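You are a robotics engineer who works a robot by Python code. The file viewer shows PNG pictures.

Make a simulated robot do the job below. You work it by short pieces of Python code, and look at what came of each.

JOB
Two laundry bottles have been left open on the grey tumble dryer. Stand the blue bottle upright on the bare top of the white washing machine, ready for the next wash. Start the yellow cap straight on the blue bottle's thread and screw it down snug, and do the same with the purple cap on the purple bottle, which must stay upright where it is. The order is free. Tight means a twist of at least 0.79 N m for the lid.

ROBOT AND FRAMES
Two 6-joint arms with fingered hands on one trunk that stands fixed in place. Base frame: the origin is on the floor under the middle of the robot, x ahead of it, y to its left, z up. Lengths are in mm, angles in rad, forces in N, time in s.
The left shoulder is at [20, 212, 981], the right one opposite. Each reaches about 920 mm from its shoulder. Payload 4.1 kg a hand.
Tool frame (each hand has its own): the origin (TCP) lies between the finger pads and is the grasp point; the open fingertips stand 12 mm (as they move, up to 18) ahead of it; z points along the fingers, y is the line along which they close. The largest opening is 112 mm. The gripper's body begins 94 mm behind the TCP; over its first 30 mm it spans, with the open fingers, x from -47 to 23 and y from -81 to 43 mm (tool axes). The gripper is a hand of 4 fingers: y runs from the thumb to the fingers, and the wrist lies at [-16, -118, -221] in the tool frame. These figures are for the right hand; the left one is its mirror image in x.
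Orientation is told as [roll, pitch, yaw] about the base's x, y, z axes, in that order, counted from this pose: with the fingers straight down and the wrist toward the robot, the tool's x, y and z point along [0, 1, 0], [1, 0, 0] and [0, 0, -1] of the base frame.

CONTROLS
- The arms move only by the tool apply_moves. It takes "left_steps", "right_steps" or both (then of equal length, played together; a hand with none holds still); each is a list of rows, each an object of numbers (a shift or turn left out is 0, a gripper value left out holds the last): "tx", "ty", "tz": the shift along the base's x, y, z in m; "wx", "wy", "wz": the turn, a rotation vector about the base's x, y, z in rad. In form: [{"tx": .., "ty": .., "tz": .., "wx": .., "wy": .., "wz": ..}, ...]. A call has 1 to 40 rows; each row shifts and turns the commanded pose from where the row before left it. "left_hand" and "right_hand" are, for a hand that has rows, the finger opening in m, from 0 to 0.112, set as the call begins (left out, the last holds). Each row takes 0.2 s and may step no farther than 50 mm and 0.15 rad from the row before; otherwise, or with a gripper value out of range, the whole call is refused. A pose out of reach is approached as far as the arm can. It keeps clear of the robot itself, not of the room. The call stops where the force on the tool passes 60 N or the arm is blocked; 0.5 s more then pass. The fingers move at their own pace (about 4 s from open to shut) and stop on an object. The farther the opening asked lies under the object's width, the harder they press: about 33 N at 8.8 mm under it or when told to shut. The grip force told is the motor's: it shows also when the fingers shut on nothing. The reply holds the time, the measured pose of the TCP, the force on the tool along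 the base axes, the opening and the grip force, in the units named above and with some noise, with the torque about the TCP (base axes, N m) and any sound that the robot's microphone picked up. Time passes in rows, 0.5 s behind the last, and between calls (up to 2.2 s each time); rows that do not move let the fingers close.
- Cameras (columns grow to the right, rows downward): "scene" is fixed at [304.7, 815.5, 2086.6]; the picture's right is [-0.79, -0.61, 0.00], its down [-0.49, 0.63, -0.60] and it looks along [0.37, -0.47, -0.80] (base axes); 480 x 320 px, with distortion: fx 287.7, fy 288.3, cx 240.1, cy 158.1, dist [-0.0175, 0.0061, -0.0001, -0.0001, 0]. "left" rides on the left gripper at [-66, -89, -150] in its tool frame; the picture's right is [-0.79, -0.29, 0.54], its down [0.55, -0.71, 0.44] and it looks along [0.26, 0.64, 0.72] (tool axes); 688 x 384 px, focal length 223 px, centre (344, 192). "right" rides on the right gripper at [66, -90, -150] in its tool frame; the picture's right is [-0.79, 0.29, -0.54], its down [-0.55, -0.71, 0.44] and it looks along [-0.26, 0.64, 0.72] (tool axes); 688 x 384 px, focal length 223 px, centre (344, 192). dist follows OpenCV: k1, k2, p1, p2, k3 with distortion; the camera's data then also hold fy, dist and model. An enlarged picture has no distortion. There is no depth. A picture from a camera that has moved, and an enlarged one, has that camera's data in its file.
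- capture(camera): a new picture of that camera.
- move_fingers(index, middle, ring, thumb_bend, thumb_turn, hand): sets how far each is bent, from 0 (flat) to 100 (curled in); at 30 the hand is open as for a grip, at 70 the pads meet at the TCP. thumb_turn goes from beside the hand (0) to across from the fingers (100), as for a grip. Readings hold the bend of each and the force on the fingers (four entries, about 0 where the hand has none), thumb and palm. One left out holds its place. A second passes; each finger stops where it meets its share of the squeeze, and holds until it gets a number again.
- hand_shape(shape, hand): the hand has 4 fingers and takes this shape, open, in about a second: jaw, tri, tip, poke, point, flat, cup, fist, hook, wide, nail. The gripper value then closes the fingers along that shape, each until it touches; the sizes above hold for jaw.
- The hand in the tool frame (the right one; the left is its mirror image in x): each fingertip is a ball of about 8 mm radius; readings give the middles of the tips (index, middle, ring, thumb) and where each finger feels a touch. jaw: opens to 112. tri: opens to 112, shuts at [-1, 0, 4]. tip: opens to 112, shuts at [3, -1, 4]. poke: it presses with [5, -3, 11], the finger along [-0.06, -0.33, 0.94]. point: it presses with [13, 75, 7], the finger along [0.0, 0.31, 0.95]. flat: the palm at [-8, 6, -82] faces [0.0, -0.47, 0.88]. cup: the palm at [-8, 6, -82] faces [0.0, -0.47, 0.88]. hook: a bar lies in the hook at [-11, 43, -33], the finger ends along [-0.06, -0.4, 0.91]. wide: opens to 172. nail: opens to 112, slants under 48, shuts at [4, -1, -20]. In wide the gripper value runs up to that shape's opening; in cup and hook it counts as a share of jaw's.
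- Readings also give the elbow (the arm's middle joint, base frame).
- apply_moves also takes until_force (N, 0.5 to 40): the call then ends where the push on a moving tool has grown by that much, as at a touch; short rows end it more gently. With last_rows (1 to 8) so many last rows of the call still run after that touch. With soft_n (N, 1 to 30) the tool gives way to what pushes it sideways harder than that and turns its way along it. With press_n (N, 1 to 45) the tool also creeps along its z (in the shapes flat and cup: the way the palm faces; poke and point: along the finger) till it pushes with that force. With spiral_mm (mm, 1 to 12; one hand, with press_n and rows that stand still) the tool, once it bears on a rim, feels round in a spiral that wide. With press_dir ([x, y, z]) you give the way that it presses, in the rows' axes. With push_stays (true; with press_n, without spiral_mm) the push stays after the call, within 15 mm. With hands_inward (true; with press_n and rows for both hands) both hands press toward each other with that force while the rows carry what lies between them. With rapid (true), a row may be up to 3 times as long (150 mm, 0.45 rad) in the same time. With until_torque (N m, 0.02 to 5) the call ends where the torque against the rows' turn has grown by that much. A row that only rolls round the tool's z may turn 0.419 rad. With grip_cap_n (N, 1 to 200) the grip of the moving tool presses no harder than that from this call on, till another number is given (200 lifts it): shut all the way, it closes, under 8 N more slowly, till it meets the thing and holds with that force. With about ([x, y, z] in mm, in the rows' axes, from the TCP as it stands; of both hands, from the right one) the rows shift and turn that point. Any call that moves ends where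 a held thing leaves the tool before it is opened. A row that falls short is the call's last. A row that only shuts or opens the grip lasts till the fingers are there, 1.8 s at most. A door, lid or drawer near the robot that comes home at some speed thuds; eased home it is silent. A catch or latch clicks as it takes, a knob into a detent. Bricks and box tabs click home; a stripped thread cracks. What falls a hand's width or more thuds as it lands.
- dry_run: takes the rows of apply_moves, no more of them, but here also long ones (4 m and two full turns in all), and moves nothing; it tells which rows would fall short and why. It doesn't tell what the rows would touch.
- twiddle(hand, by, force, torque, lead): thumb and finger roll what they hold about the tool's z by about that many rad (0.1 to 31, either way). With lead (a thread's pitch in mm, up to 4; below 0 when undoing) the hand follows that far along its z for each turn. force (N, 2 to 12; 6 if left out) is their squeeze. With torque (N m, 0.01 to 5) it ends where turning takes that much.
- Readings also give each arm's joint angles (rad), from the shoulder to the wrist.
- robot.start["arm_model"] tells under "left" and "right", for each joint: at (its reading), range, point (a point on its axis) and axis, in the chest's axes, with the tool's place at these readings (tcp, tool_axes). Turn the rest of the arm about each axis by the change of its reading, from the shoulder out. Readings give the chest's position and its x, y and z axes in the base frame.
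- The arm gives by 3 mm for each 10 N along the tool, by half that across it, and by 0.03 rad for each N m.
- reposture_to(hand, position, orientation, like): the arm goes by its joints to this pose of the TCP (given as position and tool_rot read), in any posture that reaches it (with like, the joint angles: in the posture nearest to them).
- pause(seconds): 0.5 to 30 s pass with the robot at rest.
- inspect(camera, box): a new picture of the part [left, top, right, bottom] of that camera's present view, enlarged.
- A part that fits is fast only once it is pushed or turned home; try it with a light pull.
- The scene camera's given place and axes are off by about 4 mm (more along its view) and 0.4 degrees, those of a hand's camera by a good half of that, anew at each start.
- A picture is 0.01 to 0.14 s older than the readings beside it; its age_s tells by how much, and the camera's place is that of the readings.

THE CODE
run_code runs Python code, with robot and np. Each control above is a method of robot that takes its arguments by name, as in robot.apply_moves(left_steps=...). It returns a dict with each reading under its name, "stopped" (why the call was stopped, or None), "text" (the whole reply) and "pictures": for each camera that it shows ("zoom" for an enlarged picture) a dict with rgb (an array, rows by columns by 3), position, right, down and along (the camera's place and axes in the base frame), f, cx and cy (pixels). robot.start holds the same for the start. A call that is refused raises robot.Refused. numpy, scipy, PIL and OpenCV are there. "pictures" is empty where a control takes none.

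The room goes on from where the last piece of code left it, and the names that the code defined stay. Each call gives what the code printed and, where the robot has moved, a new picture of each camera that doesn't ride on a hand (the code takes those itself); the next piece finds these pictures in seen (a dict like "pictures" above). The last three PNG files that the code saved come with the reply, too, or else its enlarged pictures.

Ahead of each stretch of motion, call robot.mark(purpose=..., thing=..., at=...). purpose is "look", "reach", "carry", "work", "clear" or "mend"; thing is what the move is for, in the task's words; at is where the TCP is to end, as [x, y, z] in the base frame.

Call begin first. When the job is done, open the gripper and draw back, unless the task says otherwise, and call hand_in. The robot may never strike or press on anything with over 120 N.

Request:
begin()

```text
The code runs in /workdir/runs/start0.
time: 0.0
left_position: [368.3, 136.0, 1223.3]
left_tool_rot: [-0.001, 0.0, -0.002]
left_contact_force: [0.1, 0.2, 0.0]
left_ft_torque: [-0.03, 0.01, 0.02]
left_opening: 111.3
left_grasp_force: 0.1
left_shape: jaw
left_bend: [30.0, 30.0, 30.0, 30.0, 97.0]
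left_finger forces: [0.0, 0.0, 0.0, 0.0, 0.0, 0.0]
left_fingertips: [[-11.8, 63.1, 4.1], [10.8, 64.6, 4.3], [33.8, 64.2, -0.1], [0.2, -63.6, 2.0]]
left_joint angles: [-0.901, -0.037, 0.0, 1.733, -0.724, 1.316, 0.925]
left_elbow: [37.3, 322.6, 1335.7]
right_position: [412.1, -214.0, 1222.4]
right_tool_rot: [0.0, -0.001, 0.0]
right_contact_force: [0.2, -0.1, 0.1]
right_ft_torque: [0.04, 0.03, 0.01]
right_opening: 111.5
right_grasp_force: 0.2
right_shape: jaw
right_bend: [30.0, 30.0, 30.0, 30.0, 97.0]
right_finger forces: [0.1, 0.0, 0.0, 0.0, 0.1, 0.0]
right_fingertips: [[11.9, 62.9, 4.0], [-11.1, 64.3, 4.2], [-34.1, 64.2, 0.1], [-0.7, -64.7, 1.9]]
right_joint angles: [-0.639, -0.04, 0.0, 1.632, -0.661, 1.227, 0.646]
right_elbow: [37.2, -326.1, 1334.9]
chest position: [-0.2, -0.7, 981.1]
chest axes: [[1.0, 0.0, 0.0], [0.0, 1.0, 0.0], [0.0, 0.0, 1.0]]
at 0 s; pictures: scene
```

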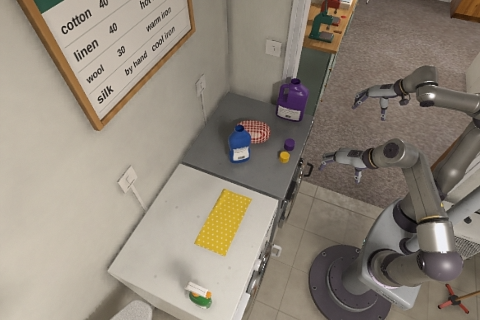

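```python
from PIL import Image
import json
print(robot.start.keys())
print(robot.start['arm_model'])
for k,v in robot.start['pictures'].items():
    print(k,{a:b for a,b in v.items() if a!='rgb'})
def save(p,n,s=1):
    im=Image.fromarray(p['rgb'])
    if s!=1: im=im.resize((int(im.width*s),int(im.height*s)),Image.BICUBIC)
    im.save(n)
z=robot.inspect(camera='scene',box=[200,65,330,185]); Z0=z['pictures']['zoom']
print({a:b for a,b in Z0.items() if a!='rgb'},Z0['rgb'].shape)
save(Z0,'z0.png')
L0=robot.capture(camera='left')['pictures']['left']; R0=robot.capture(camera='right')['pictures']['right']
save(L0,'l0.png',2); save(R0,'r0.png',2)
for p in (L0,R0): print({a:b for a,b in p.items() if a!='rgb'})
```

```text
dict_keys(['stopped', 'text', 'time', 'left_position', 'left_tool_rot', 'left_contact_force', 'left_ft_torque', 'left_opening', 'left_grasp_force', 'left_shape', 'left_bend', 'left_finger forces', 'left_fingertips', 'left_joint angles', 'left_elbow', 'right_position', 'right_tool_rot', 'right_contact_force', 'right_ft_torque', 'right_opening', 'right_grasp_force', 'right_shape', 'right_bend', 'right_finger forces', 'right_fingertips', 'right_joint angles', 'right_elbow', 'chest position', 'chest axes', 'pictures', 'arm_model'])
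{'left': {'at': [-0.90076, -0.03718, 0.0, 1.73329, -0.72466, 1.31598, 0.92433], 'range': [[-2.25147, 2.25147], [-1.46608, 2.05949], [0.0, 0.0], [0.03491, 2.56563], [-2.86234, 2.86234], [-2.00713, 2.00713], [-3.00197, 3.00197]], 'point': [[20.0, 156.6, -151.4], [20.0, 211.9, 0.0], [17.4, 253.2, 103.7], [33.9, 323.4, 356.7], [92.1, 262.9, 405.2], [249.7, 152.9, 463.8], [291.8, 152.9, 407.9]], 'axis': [[0.0, 0.3429, 0.9394], [0.7838, 0.5833, -0.2129], [0.0, 0.0, 0.0], [0.7838, 0.5833, -0.2129], [-0.6161, 0.7734, -0.1494], [0.6383, 0.6013, 0.4806], [-0.6019, 0.0006, 0.7986]], 'slides': [False, False, False, False, False, False, False], 'tcp': [367.9, 136.3, 242.5], 'tool_axes': [[0.0014, 1.0, 0.0002], [1.0, -0.0014, 0.0001], [0.0001, 0.0002, -1.0]]}, 'right': {'at': [-0.63862, -0.04084, 0.0, 1.63258, -0.66148, 1.22766, 0.64612], 'range': [[-2.25147, 2.25147], [-1.46608, 2.05949], [0.0, 0.0], [0.03491, 2.56563], [-2.86234, 2.86234], [-2.00713, 2.00713], [-3.00197, 3.00197]], 'point': [[20.0, -156.6, -151.4], [20.0, -211.9, 0.0], [16.3, -252.7, 103.9], [36.9, -328.2, 355.1], [109.7, -289.2, 405.9], [293.0, -230.9, 463.9], [335.2, -230.9, 408.0]], 'axis': [[0.0, 0.3429, -0.9394], [-0.5962, 0.7542, 0.2753], [0.0, 0.0, 0.0], [-0.5962, 0.7542, 0.2753], [0.8027, 0.5671, 0.1847], [-0.4807, 0.7985, -0.3623], [0.6025, 0.0006, -0.7981]], 'slides': [False, False, False, False, False, False, False], 'tcp': [411.4, -214.3, 242.6], 'tool_axes': [[-0.0002, 1.0, 0.0006], [1.0, 0.0002, 0.0008], [0.0008, 0.0006, -1.0]]}}
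scene {'position': array([ 304.7,  815.5, 2086.6]), 'right': array([-0.7901, -0.6129,  0.    ]), 'down': array([-0.4899,  0.6315, -0.601 ]), 'along': array([ 0.3683, -0.4748, -0.7993]), 'f': 287.7, 'cx': 240.1, 'cy': 158.1, 'fy': 288.3, 'dist': array([-0.0175,  0.0061, -0.0001, -0.0001,  0.    ]), 'model': 'radial', 'age_s': 0.121}
right {'position': array([ 320.9, -149.3, 1372.9]), 'right': array([ 0.2863, -0.7931,  0.5376]), 'down': array([-0.7096, -0.5526, -0.4373]), 'along': array([ 0.6439, -0.2562, -0.721 ]), 'f': 222.9, 'cx': 344.0, 'cy': 192.0, 'age_s': 0.111}
left {'position': array([ 279.4,   71.1, 1373. ]), 'right': array([-0.287 , -0.7927, -0.5378]), 'down': array([-0.7095,  0.5532, -0.4367]), 'along': array([ 0.6437,  0.2562, -0.7211]), 'f': 222.9, 'cx': 344.0, 'cy': 192.0, 'age_s': 0.121}
{'position': array([ 304.7,  815.5, 2086.6]), 'right': array([-0.7901, -0.6129,  0.    ]), 'down': array([-0.4899,  0.6315, -0.601 ]), 'along': array([ 0.3683, -0.4748, -0.7993]), 'f': 766.6, 'cx': 173.3, 'cy': 248.2, 'age_s': 0.121} (320, 480, 3)
{'position': array([ 279.4,   71.1, 1373. ]), 'right': array([-0.287 , -0.7927, -0.5378]), 'down': array([-0.7095,  0.5532, -0.4367]), 'along': array([ 0.6437,  0.2562, -0.7211]), 'f': 222.9, 'cx': 344.0, 'cy': 192.0, 'age_s': 0.121}
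{'position': array([ 320.9, -149.3, 1372.9]), 'right': array([ 0.2863, -0.7931,  0.5376]), 'down': array([-0.7096, -0.5526, -0.4373]), 'along': array([ 0.6439, -0.2562, -0.721 ]), 'f': 222.9, 'cx': 344.0, 'cy': 192.0, 'age_s': 0.111}
at 0 s; pictures: z0.png, l0.png, r0.png
```

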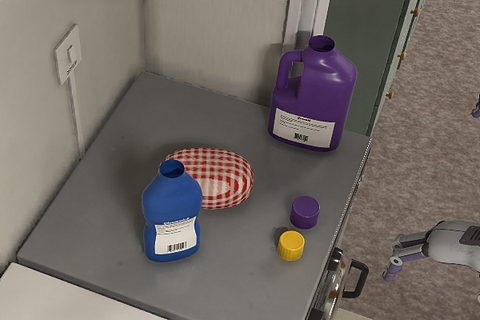

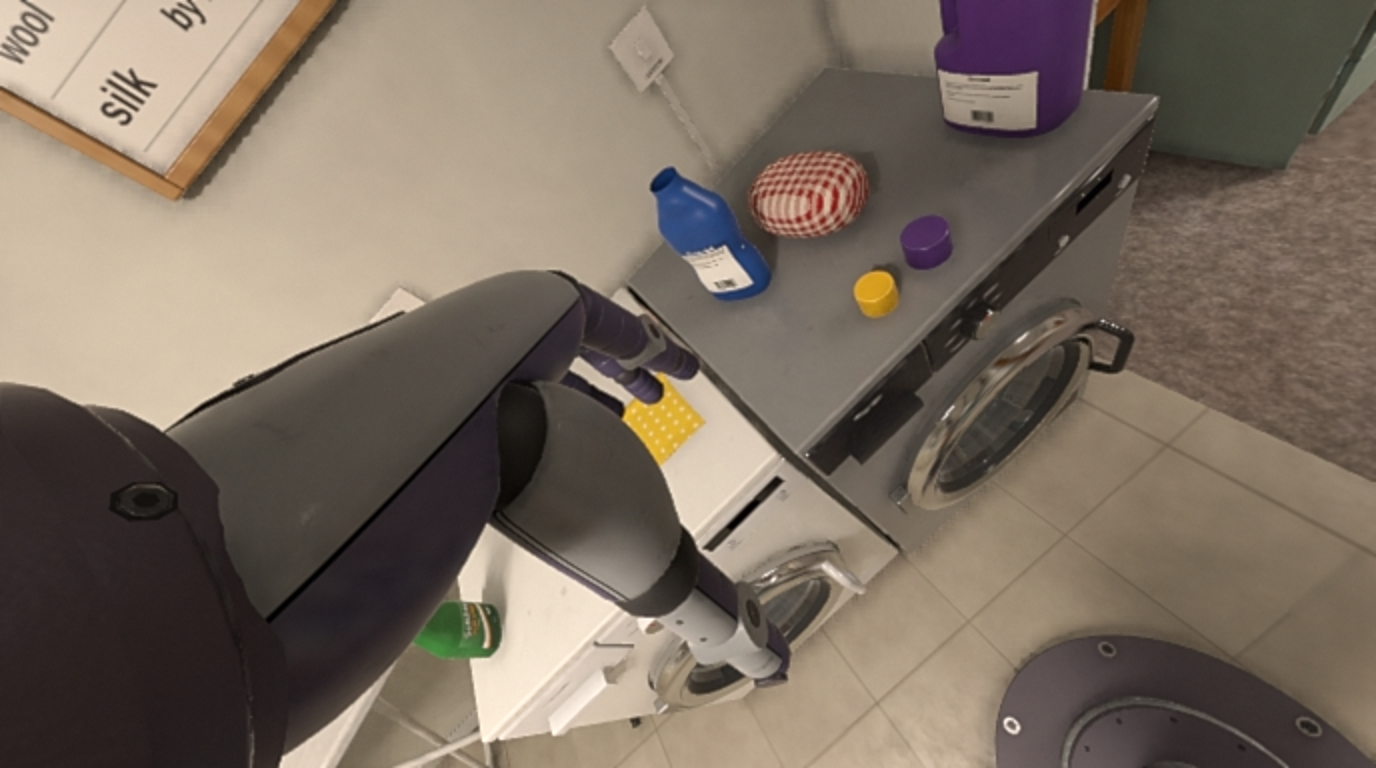

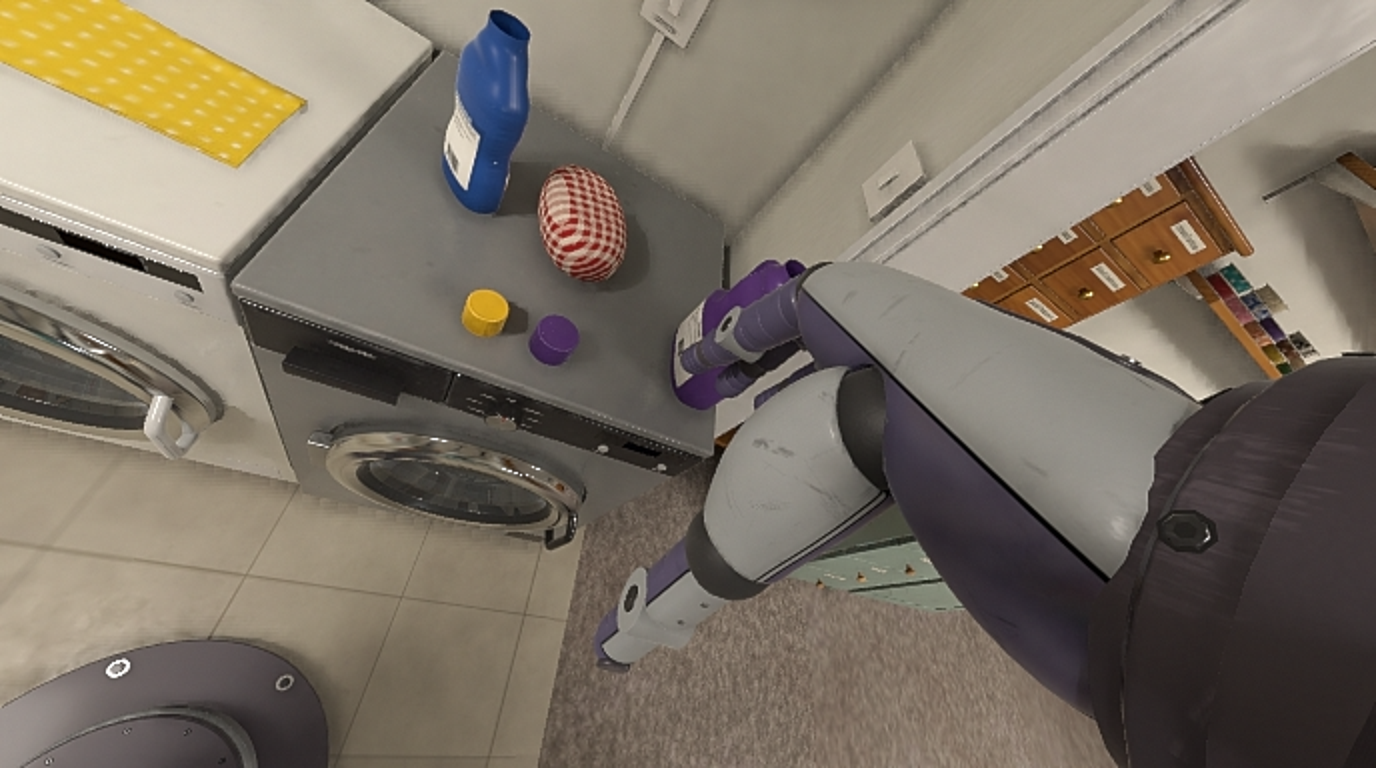

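```python
import cv2
def zoom(cam,box,name=None,s=2):
    p=robot.inspect(camera=cam,box=box)['pictures']['zoom']
    if name: save(p,name,s)
    return p
def ray(p,u,v):
    x=(u-p['cx'])/p['f']; y=(v-p['cy'])/p.get('fy',p['f'])
    if 'dist' in p:
        x,y=cv2.undistortPoints(np.array([[[x,y]]],float),np.eye(3),np.array(p['dist']))[0,0]
    d=np.array(p['along'])+x*np.array(p['right'])+y*np.array(p['down'])
    return np.array(p['position'],float),d/np.linalg.norm(d)
def proj(p,X):
    X=np.atleast_2d(X)-p['position']
    z=X@p['along']; x=X@p['right']/z; y=X@p['down']/z
    if 'dist' in p:
        k1,k2,p1,p2,k3=p['dist']; r2=x*x+y*y; f=1+k1*r2+k2*r2*r2
        x,y=x*f+2*p1*x*y+p2*(r2+2*x*x),y*f+p1*(r2+2*y*y)+2*p2*x*y
    return np.stack([p['cx']+p['f']*x,p['cy']+p.get('fy',p['f'])*y],1)
def tri(*rays):
    A=np.zeros((3,3));b=np.zeros(3)
    for o,d in rays:
        M=np.eye(3)-np.outer(d,d);A+=M;b+=M@o
    X=np.linalg.solve(A,b)
    return X,[round(float(np.linalg.norm(np.cross(X-o,d))),1) for o,d in rays]
def onz(r,z):
    o,d=r; return o+d*(z-o[2])/d[2]
SB=zoom('scene',[204,117,279,167],'sb.png',2.5)
SP=zoom('scene',[254,74,329,124],'sp.png',2.5)
SC=zoom('scene',[257,130,317,170],'sc.png',2.5)
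for p in (SB,SP,SC): print(p['f'],p['cx'],p['cy'],p['rgb'].shape)
```

```text
1838.4 230.9 262.5 (320, 480, 3)
1834.4 -88.5 536.8 (320, 480, 3)
2298.0 -135.3 224.5 (320, 480, 3)
at 0 s; pictures: sb.png, sp.png, sc.png
```

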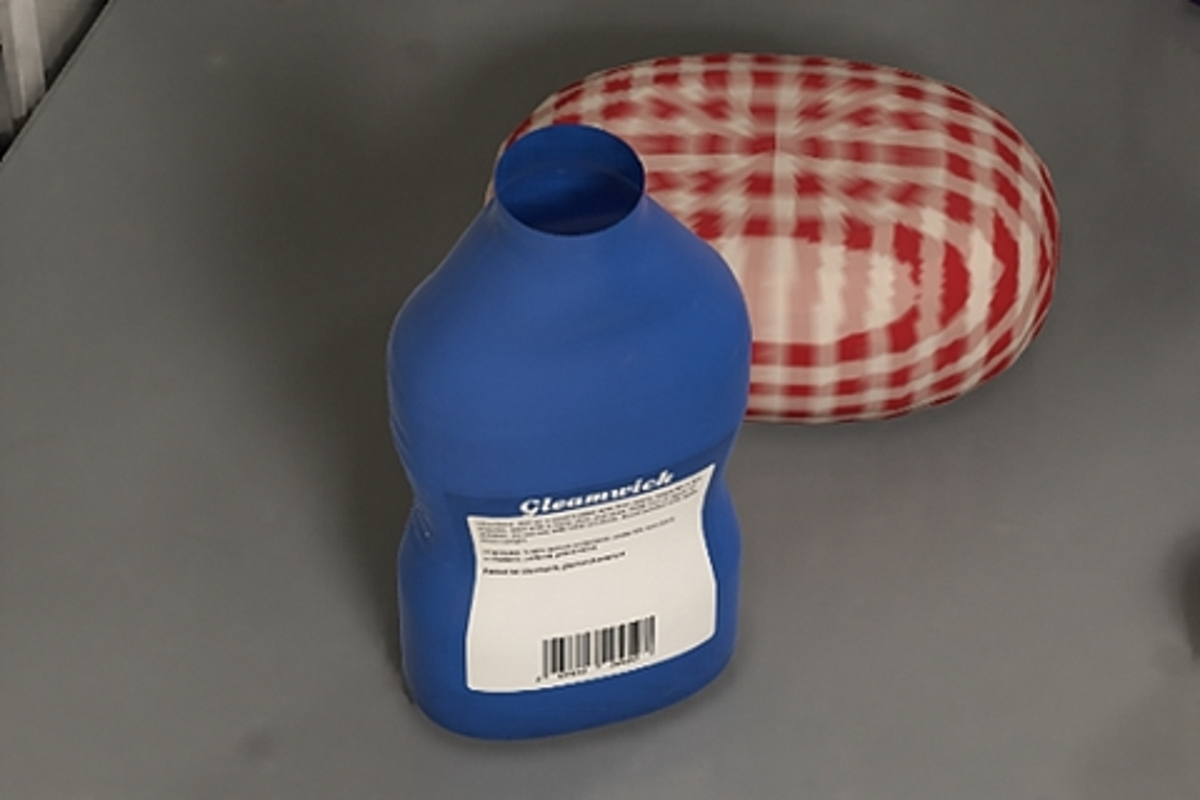

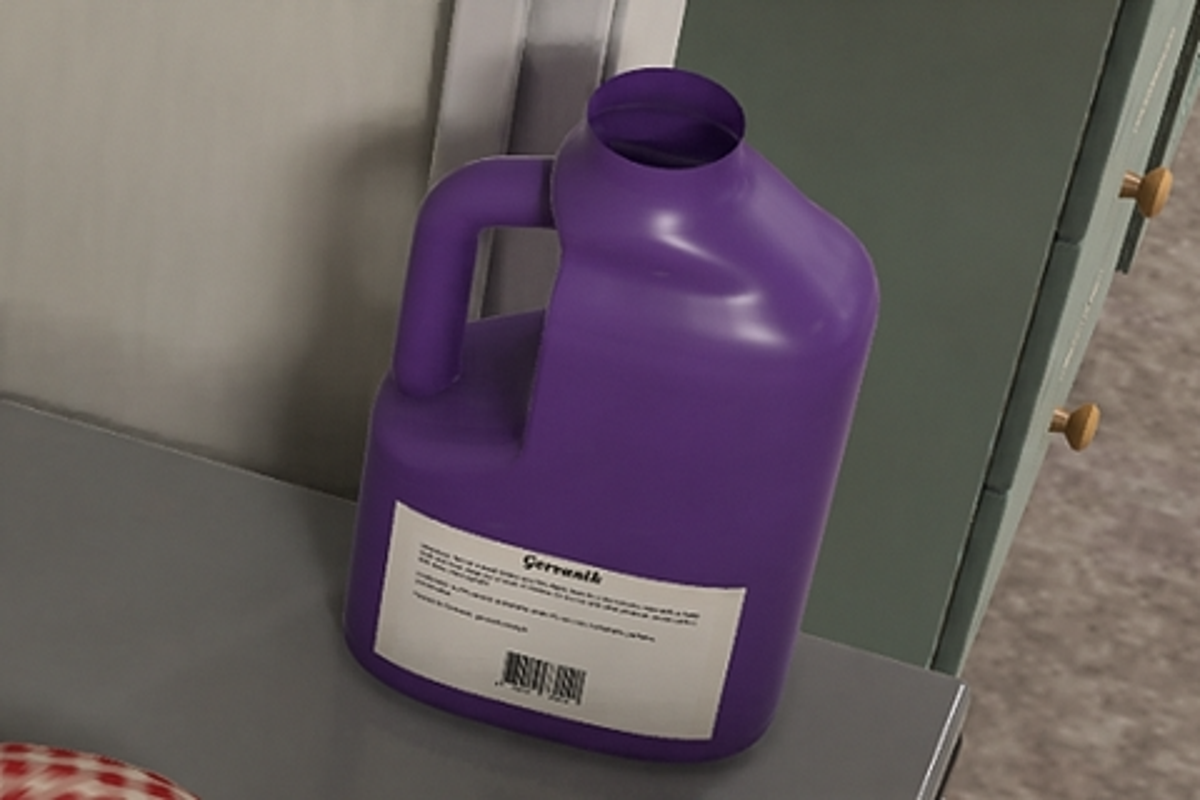

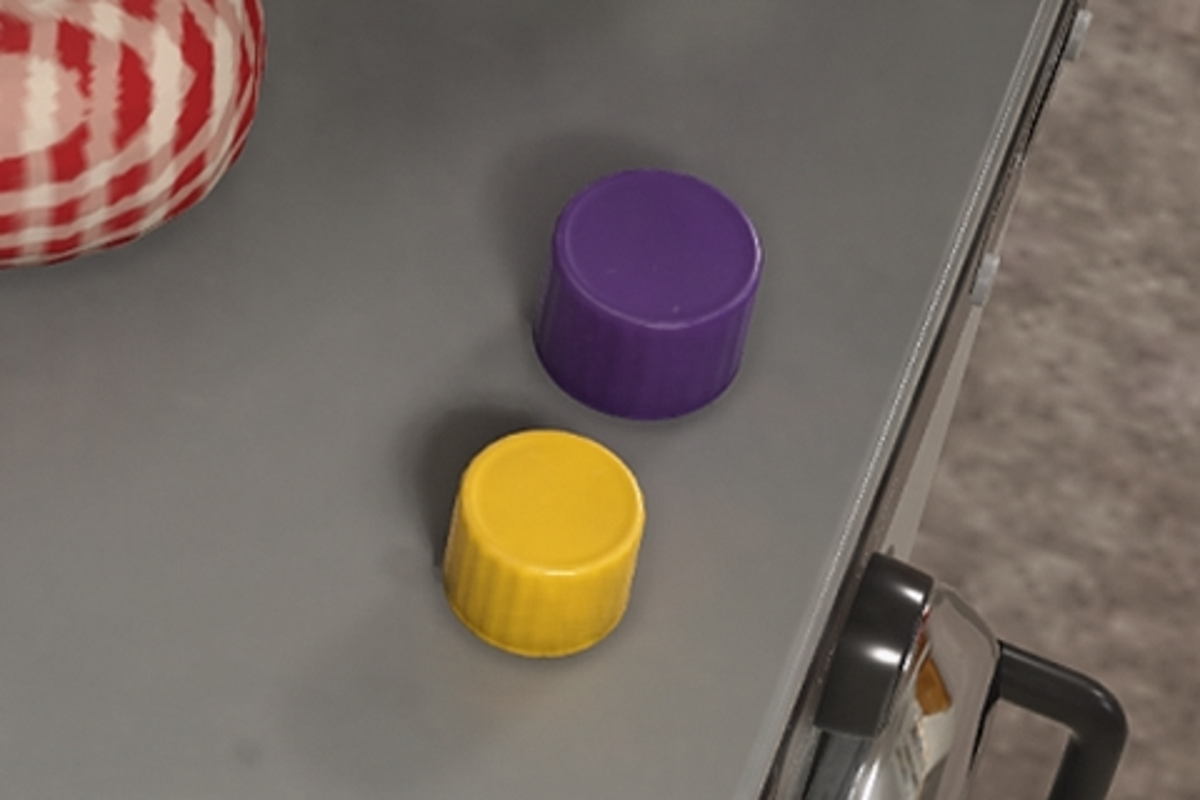

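```python
RB=zoom('right',[150,0,350,112],'rb.png',2)
RC=zoom('right',[205,132,320,196],'rc.png',2)
RP=zoom('right',[290,122,450,212],'rp.png',2)
for p in (RB,RC,RP): print(p['f'],p['cx'],p['cy'],p['rgb'].shape)
```

```text
764.3 666.3 658.3 (384, 688, 3)
1333.6 831.6 359.5 (384, 688, 3)
951.1 233.1 298.7 (384, 688, 3)
at 0 s; pictures: rb.png, rc.png, rp.png
```

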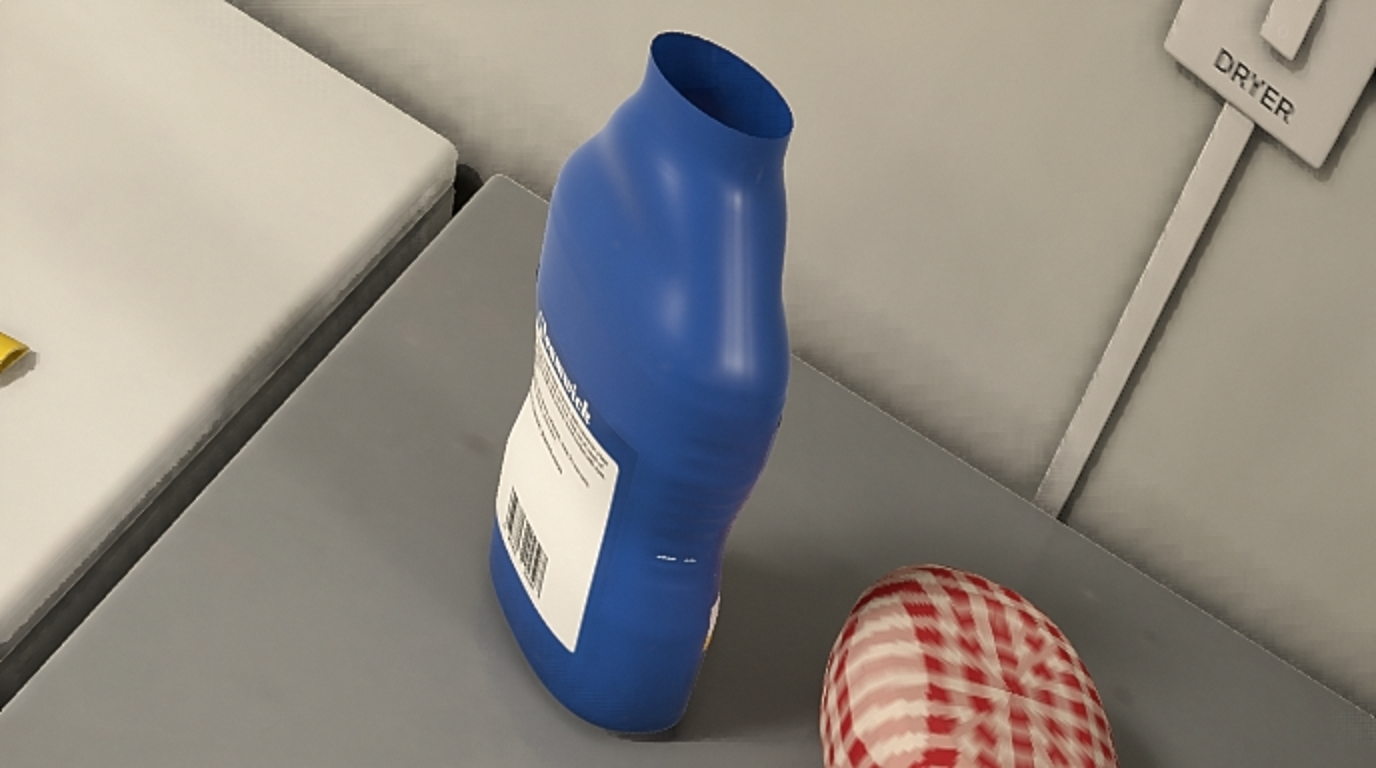

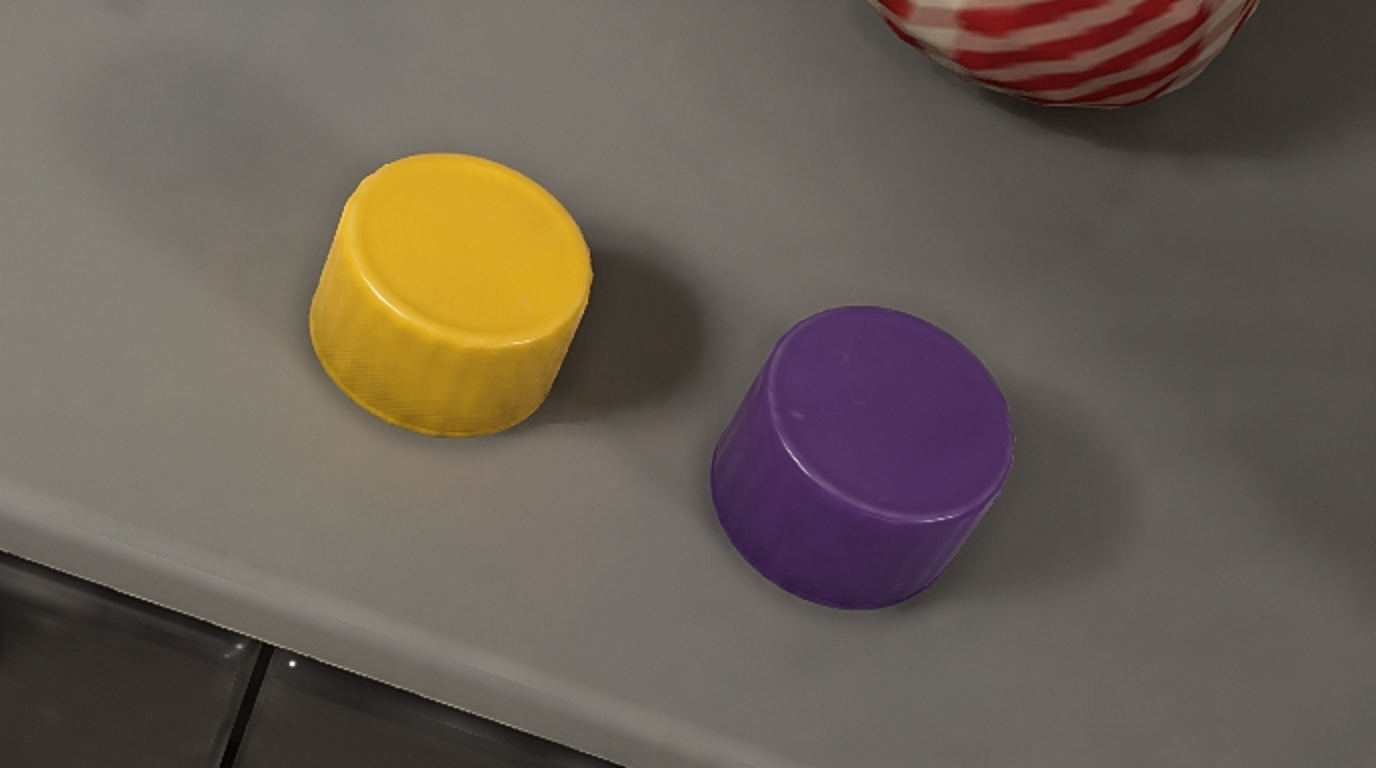

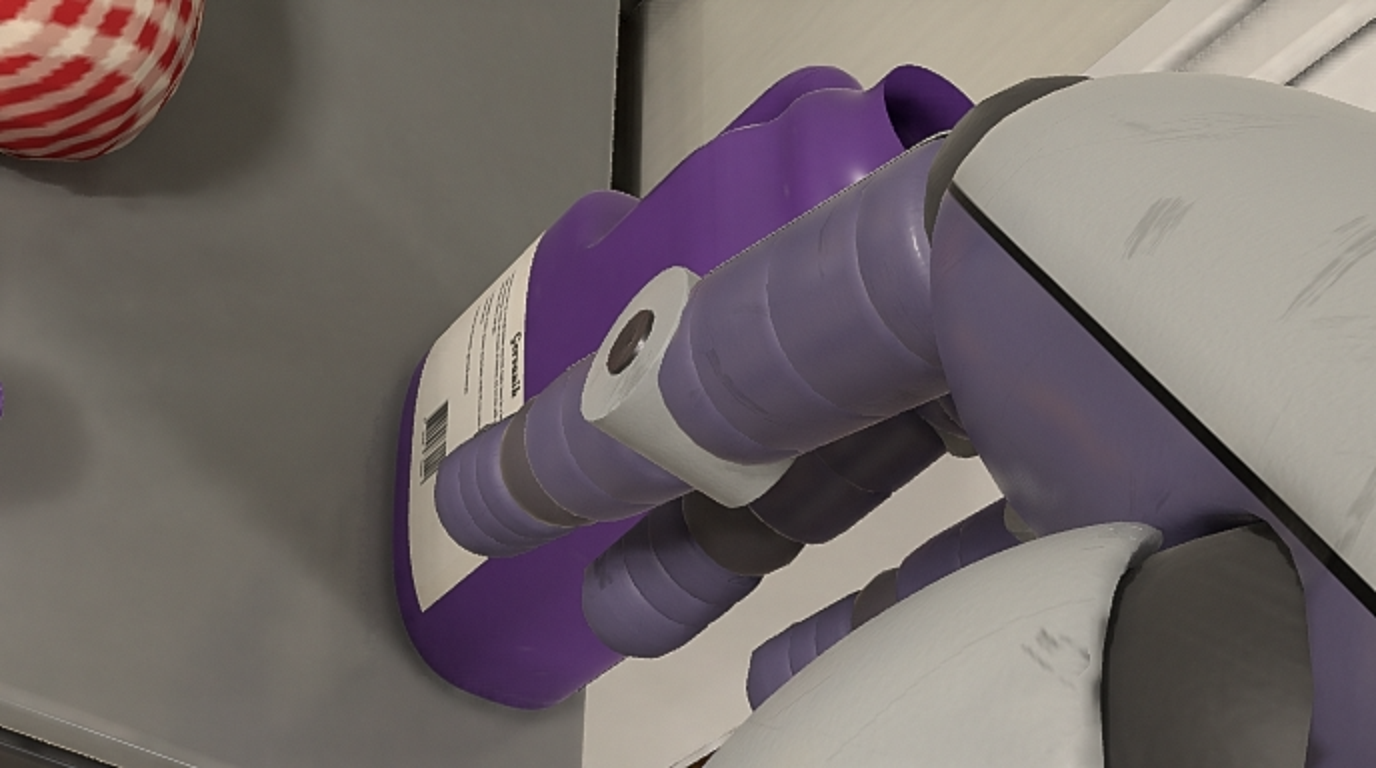

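```python
LB=zoom('left',[285,76,430,157],'lb.png',2)
LC=zoom('left',[395,100,510,164],'lc.png',2)
LP=zoom('left',[440,0,585,81],'lp.png',2)
for p in (LB,LC,LP): print(p['f'],p['cx'],p['cy'],p['rgb'].shape)
```

```text
1056.8 280.0 549.9 (384, 688, 3)
1333.6 -305.1 551.0 (384, 688, 3)
1056.8 -454.8 910.2 (384, 688, 3)
at 0 s; pictures: lb.png, lc.png, lp.png
```

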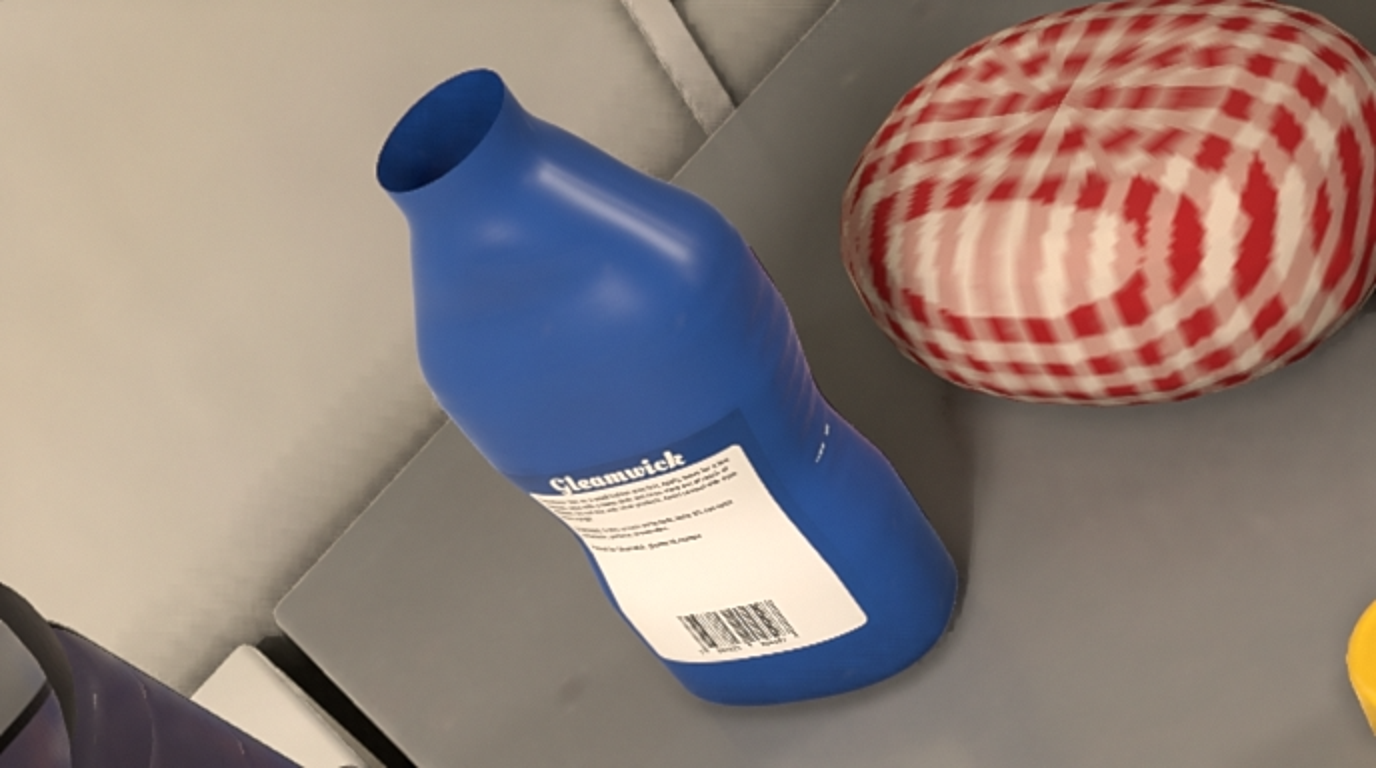

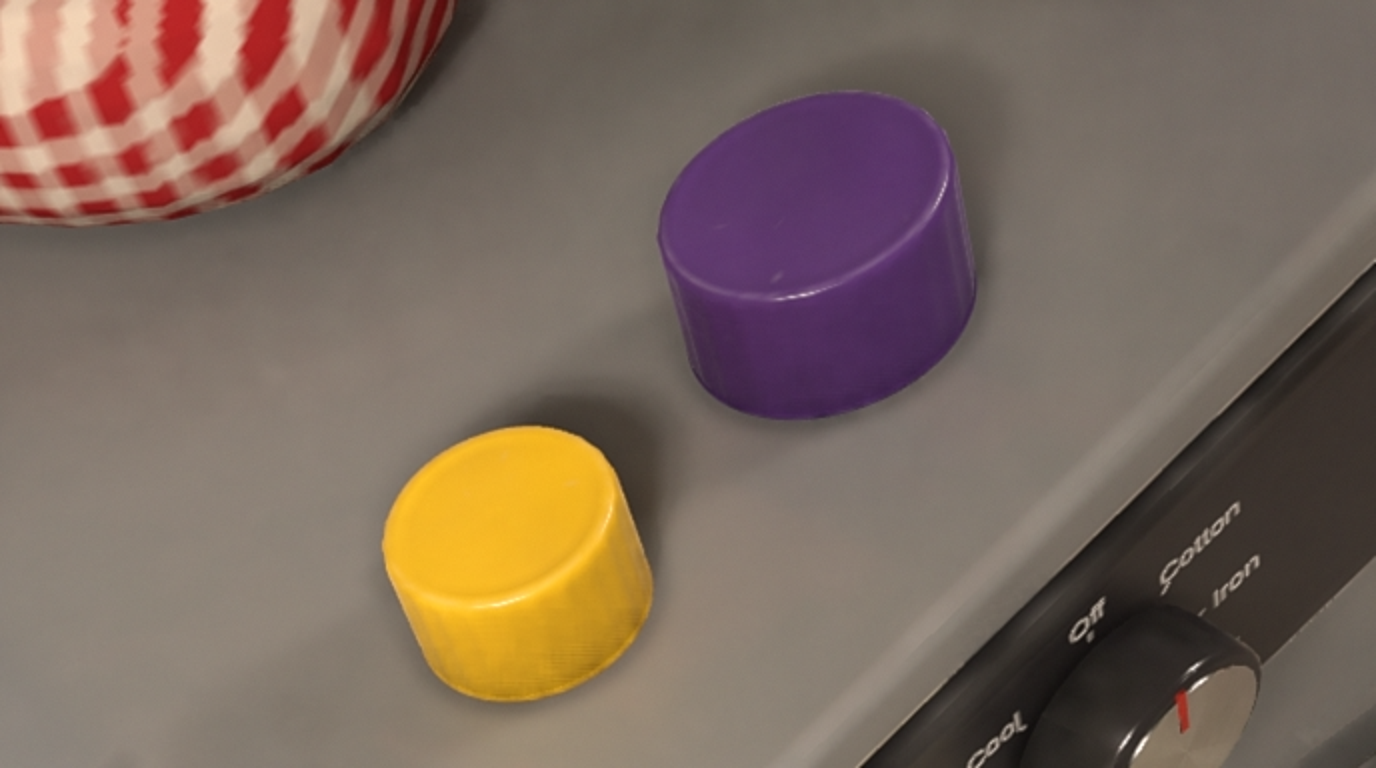

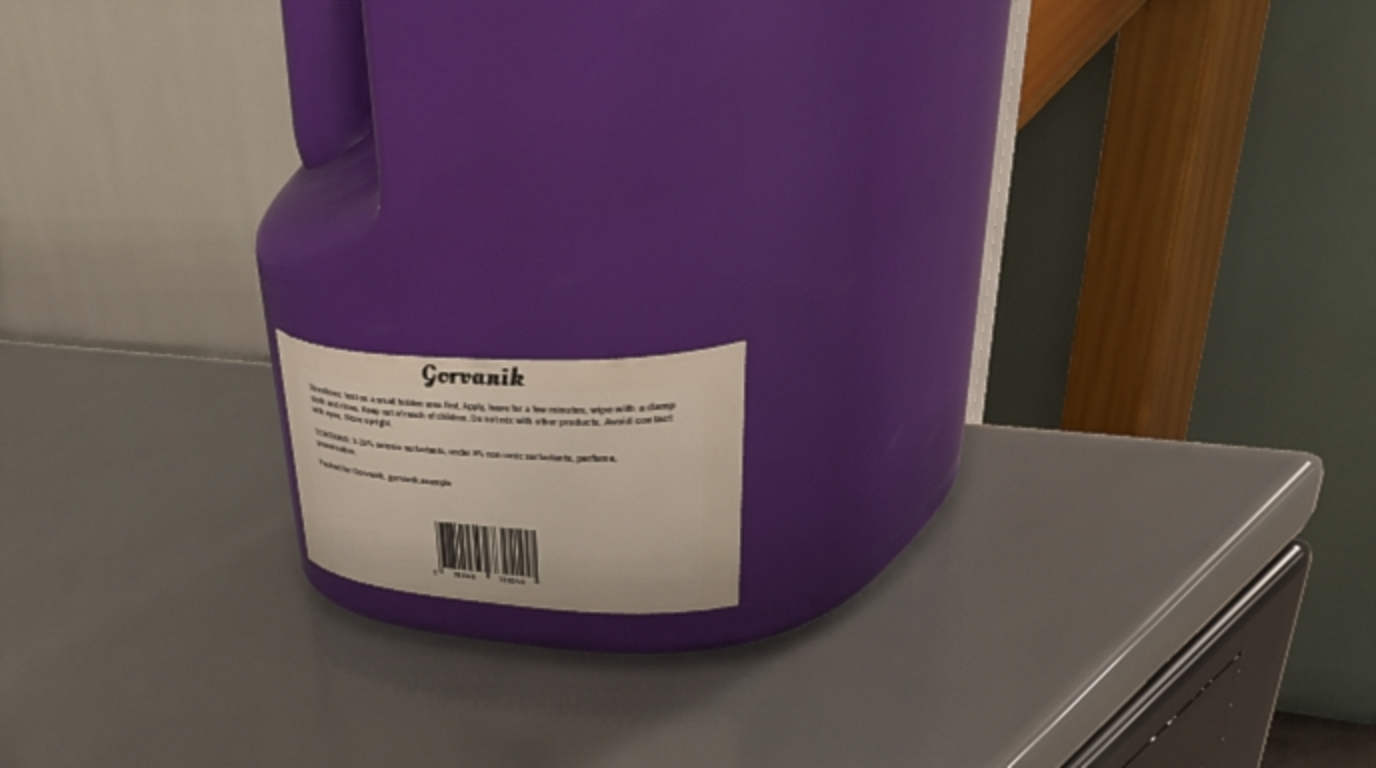

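```python
def rr(p,u,v,s): return ray(p,u/s,v/s)
pts={
'bneck':[rr(SB,570,180,2.5),rr(RB,722,86,2),rr(LB,441,131,2)],
'ycap':[rr(SC,553,502,2.5),rr(RC,468,248,2),rr(LC,500,516,2)],
'pcap':[rr(SC,658,247,2.5),rr(RC,890,413,2),rr(LC,805,195,2)],
'blabelBR':[rr(SB,714,636,2.5),rr(RB,574,653,2),rr(LB,868,622,2)],
'blabelTR':[rr(SB,715,463,2.5),rr(RB,620,468,2),rr(LB,742,444,2)],
'blabelBL':[rr(SB,468,688,2.5),rr(LB,664,659,2)],
'plabelBR':[rr(SP,712,739,2.5),rr(RP,422,612,2),rr(LP,739,604,2)],
'plabelTR':[rr(SP,746,588,2.5),rr(LP,746,341,2)],
'plabelTL':[rr(SP,397,501,2.5),rr(LP,276,329,2),rr(RP,543,233,2)],
'plabelBL':[rr(SP,374,650,2.5),rr(LP,308,558,2)],
'dryerFR':[rr(SP,964,682,2.5),rr(LP,1318,456,2),rr(R0,712,452,2)],
'dryerBL':[rr(RB,497,174,2),rr(LB,274,610,2)],
'washBR':[rr(RB,456,147,2),rr(LB,245,644,2)],
'dryerFL':[rr(R0,233,285,2),rr(L0,800,452,2)],
'washFR':[rr(R0,220,265,2),rr(L0,779,455,2)],
'cloth':[rr(SB,778,150,2.5),rr(RB,1012,690,2),rr(LB,1062,100,2)],
}
P={}
for k,v in pts.items():
    X,e=tri(*v);P[k]=X;print(k,X.round(1),e)
S0=robot.start['pictures']['scene']
SW=zoom('scene',[90,150,330,320],'sw.png',2.5)
SD=zoom('scene',[170,0,380,140],'sd.png',2.5)
```

```text
bneck [ 864.7   96.2 1088. ] [10.8, 4.5, 6.5]
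ycap [673.4 -43.8 891.4] [10.7, 3.6, 7.2]
pcap [ 696.5 -130.5  894.8] [11.5, 4.3, 7.4]
blabelBR [817.1  78.7 887.8] [10.8, 3.4, 7.5]
blabelTR [819.8  78.7 974.3] [10.9, 4.0, 7.2]
blabelBL [870.4 142.3 884.6] [9.8, 9.8]
plabelBR [ 753.4 -318.3  873.9] [12.7, 5.5, 7.5]
plabelTR [ 763.7 -332.1  938.1] [9.3, 9.3]
plabelTL [ 877.2 -281.9  945.9] [13.1, 6.6, 6.7]
plabelBL [ 884.1 -290.2  865.9] [10.1, 10.1]
dryerFR [ 700.1 -417.6  856. ] [13.7, 8.2, 6.6]
dryerBL [1086.7  295.2  853.4] [1.6, 1.6]
washBR [1085.3  315.7  850.9] [2.3, 2.3]
dryerFL [545.9 152.1 848.2] [2.7, 2.7]
washFR [561.2 179.6 840.3] [2.3, 2.3]
cloth [899.6 -62.7 943.7] [11.3, 4.7, 7.0]
at 0 s; pictures: sw.png, sd.png
```

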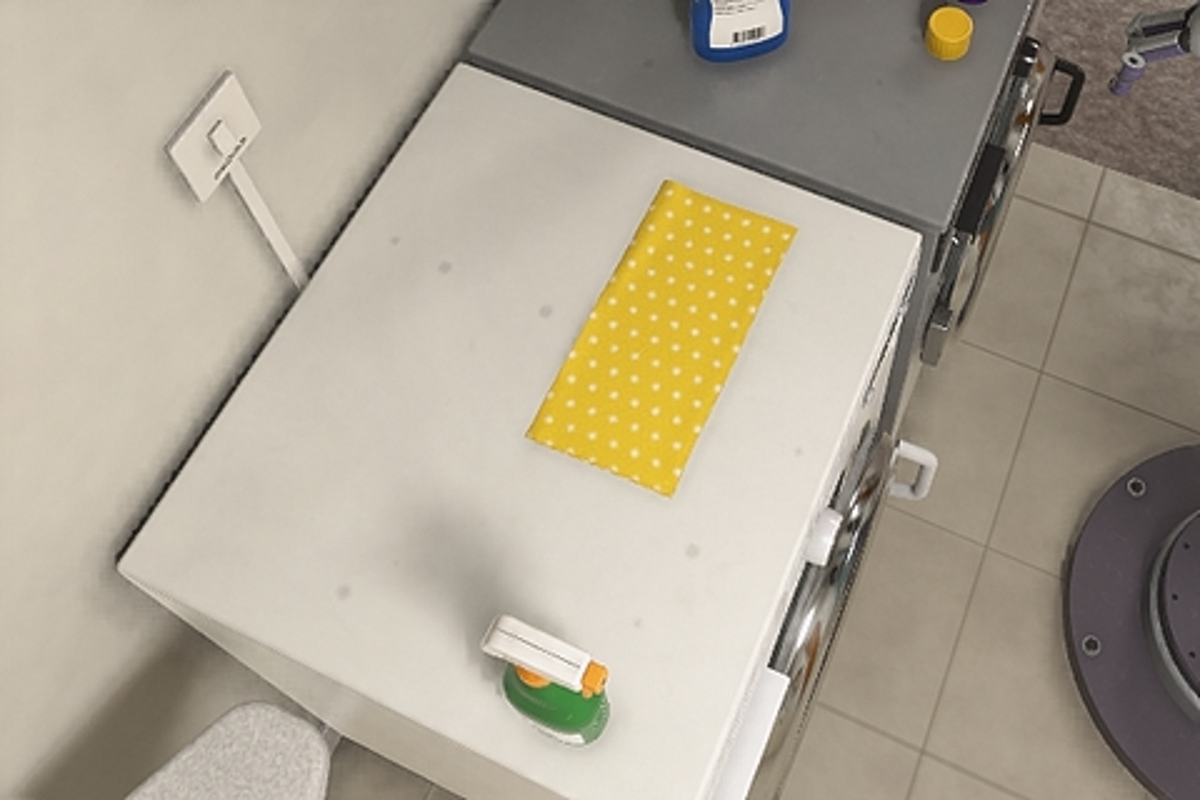

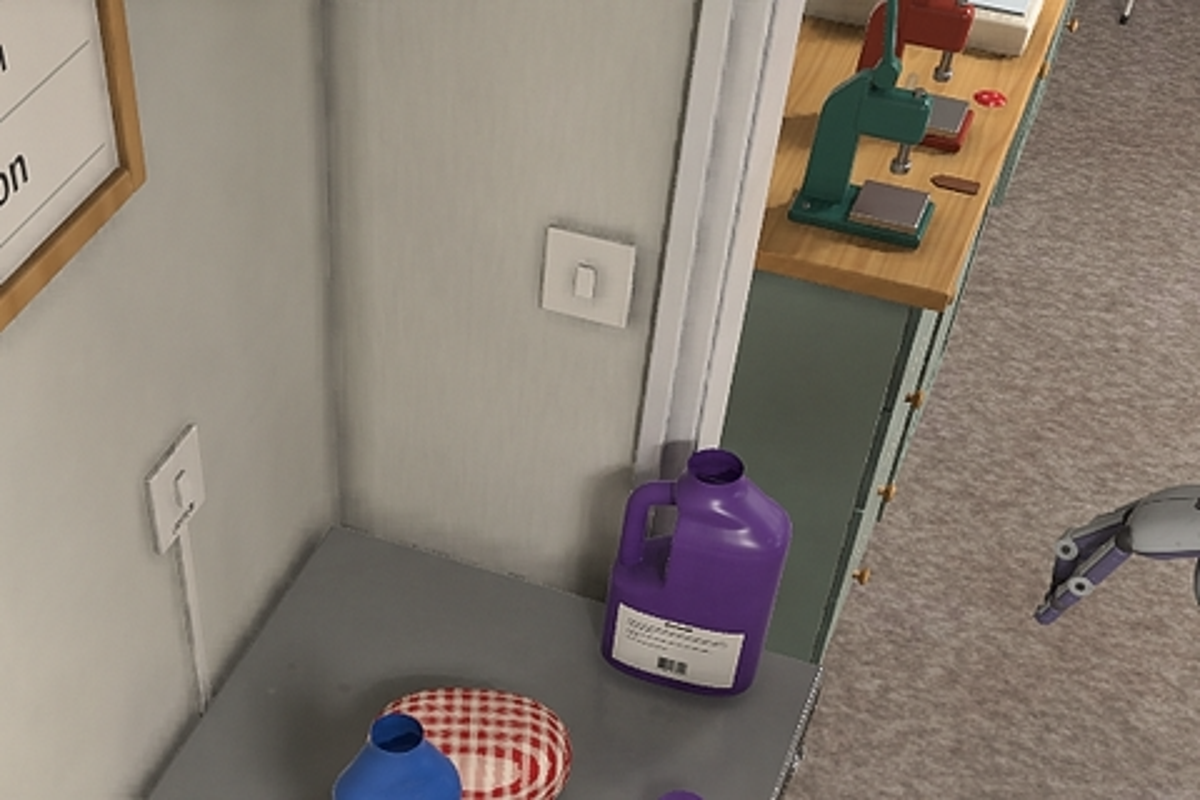

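```python
from scipy.spatial.transform import Rotation as Rot
R_0=np.array([[0,1,0],[1,0,0],[0,0,-1.]]).T
def Rtool(rpy): return Rot.from_euler('xyz',rpy).as_matrix()@R_0
def rpy_of(R): return Rot.from_matrix(R@R_0.T).as_euler('xyz')
st=robot.start
def tips_w(r,h): return np.array(r[h+'_position'])+np.array(r[h+'_fingertips'])@Rtool(r[h+'_tool_rot']).T
def draw(p,pts,name,s=2,rad=None,col=(0,255,0)):
    im=cv2.resize(p['rgb'],None,fx=s,fy=s,interpolation=cv2.INTER_CUBIC)
    pts=np.atleast_2d(pts)
    for X,(u,v) in zip(pts,proj(p,pts)):
        r=1 if rad is None else int(rad*p['f']*s/((X-p['position'])@p['along']))
        cv2.circle(im,(int(round(u*s-.5)),int(round(v*s-.5))),r,col,1)
    if name: Image.fromarray(im).save(name)
    return im
for h in ('left','right'): print(proj(S0,tips_w(st,h)).round())
SL=zoom('scene',[305,140,380,190]); SR=zoom('scene',[335,77,410,127])
draw(SL,tips_w(st,'left'),'a.png',2.5,8); draw(SR,tips_w(st,'right'),'b.png',2.5,8)
SF=zoom('scene',[215,175,290,225],'c.png',2.5)
```

```text
[[327. 164.]
 [324. 168.]
 [321. 171.]
 [358. 184.]]
[[353. 111.]
 [355. 108.]
 [358. 104.]
 [383. 122.]]
at 0 s; pictures: a.png, b.png, c.png
```

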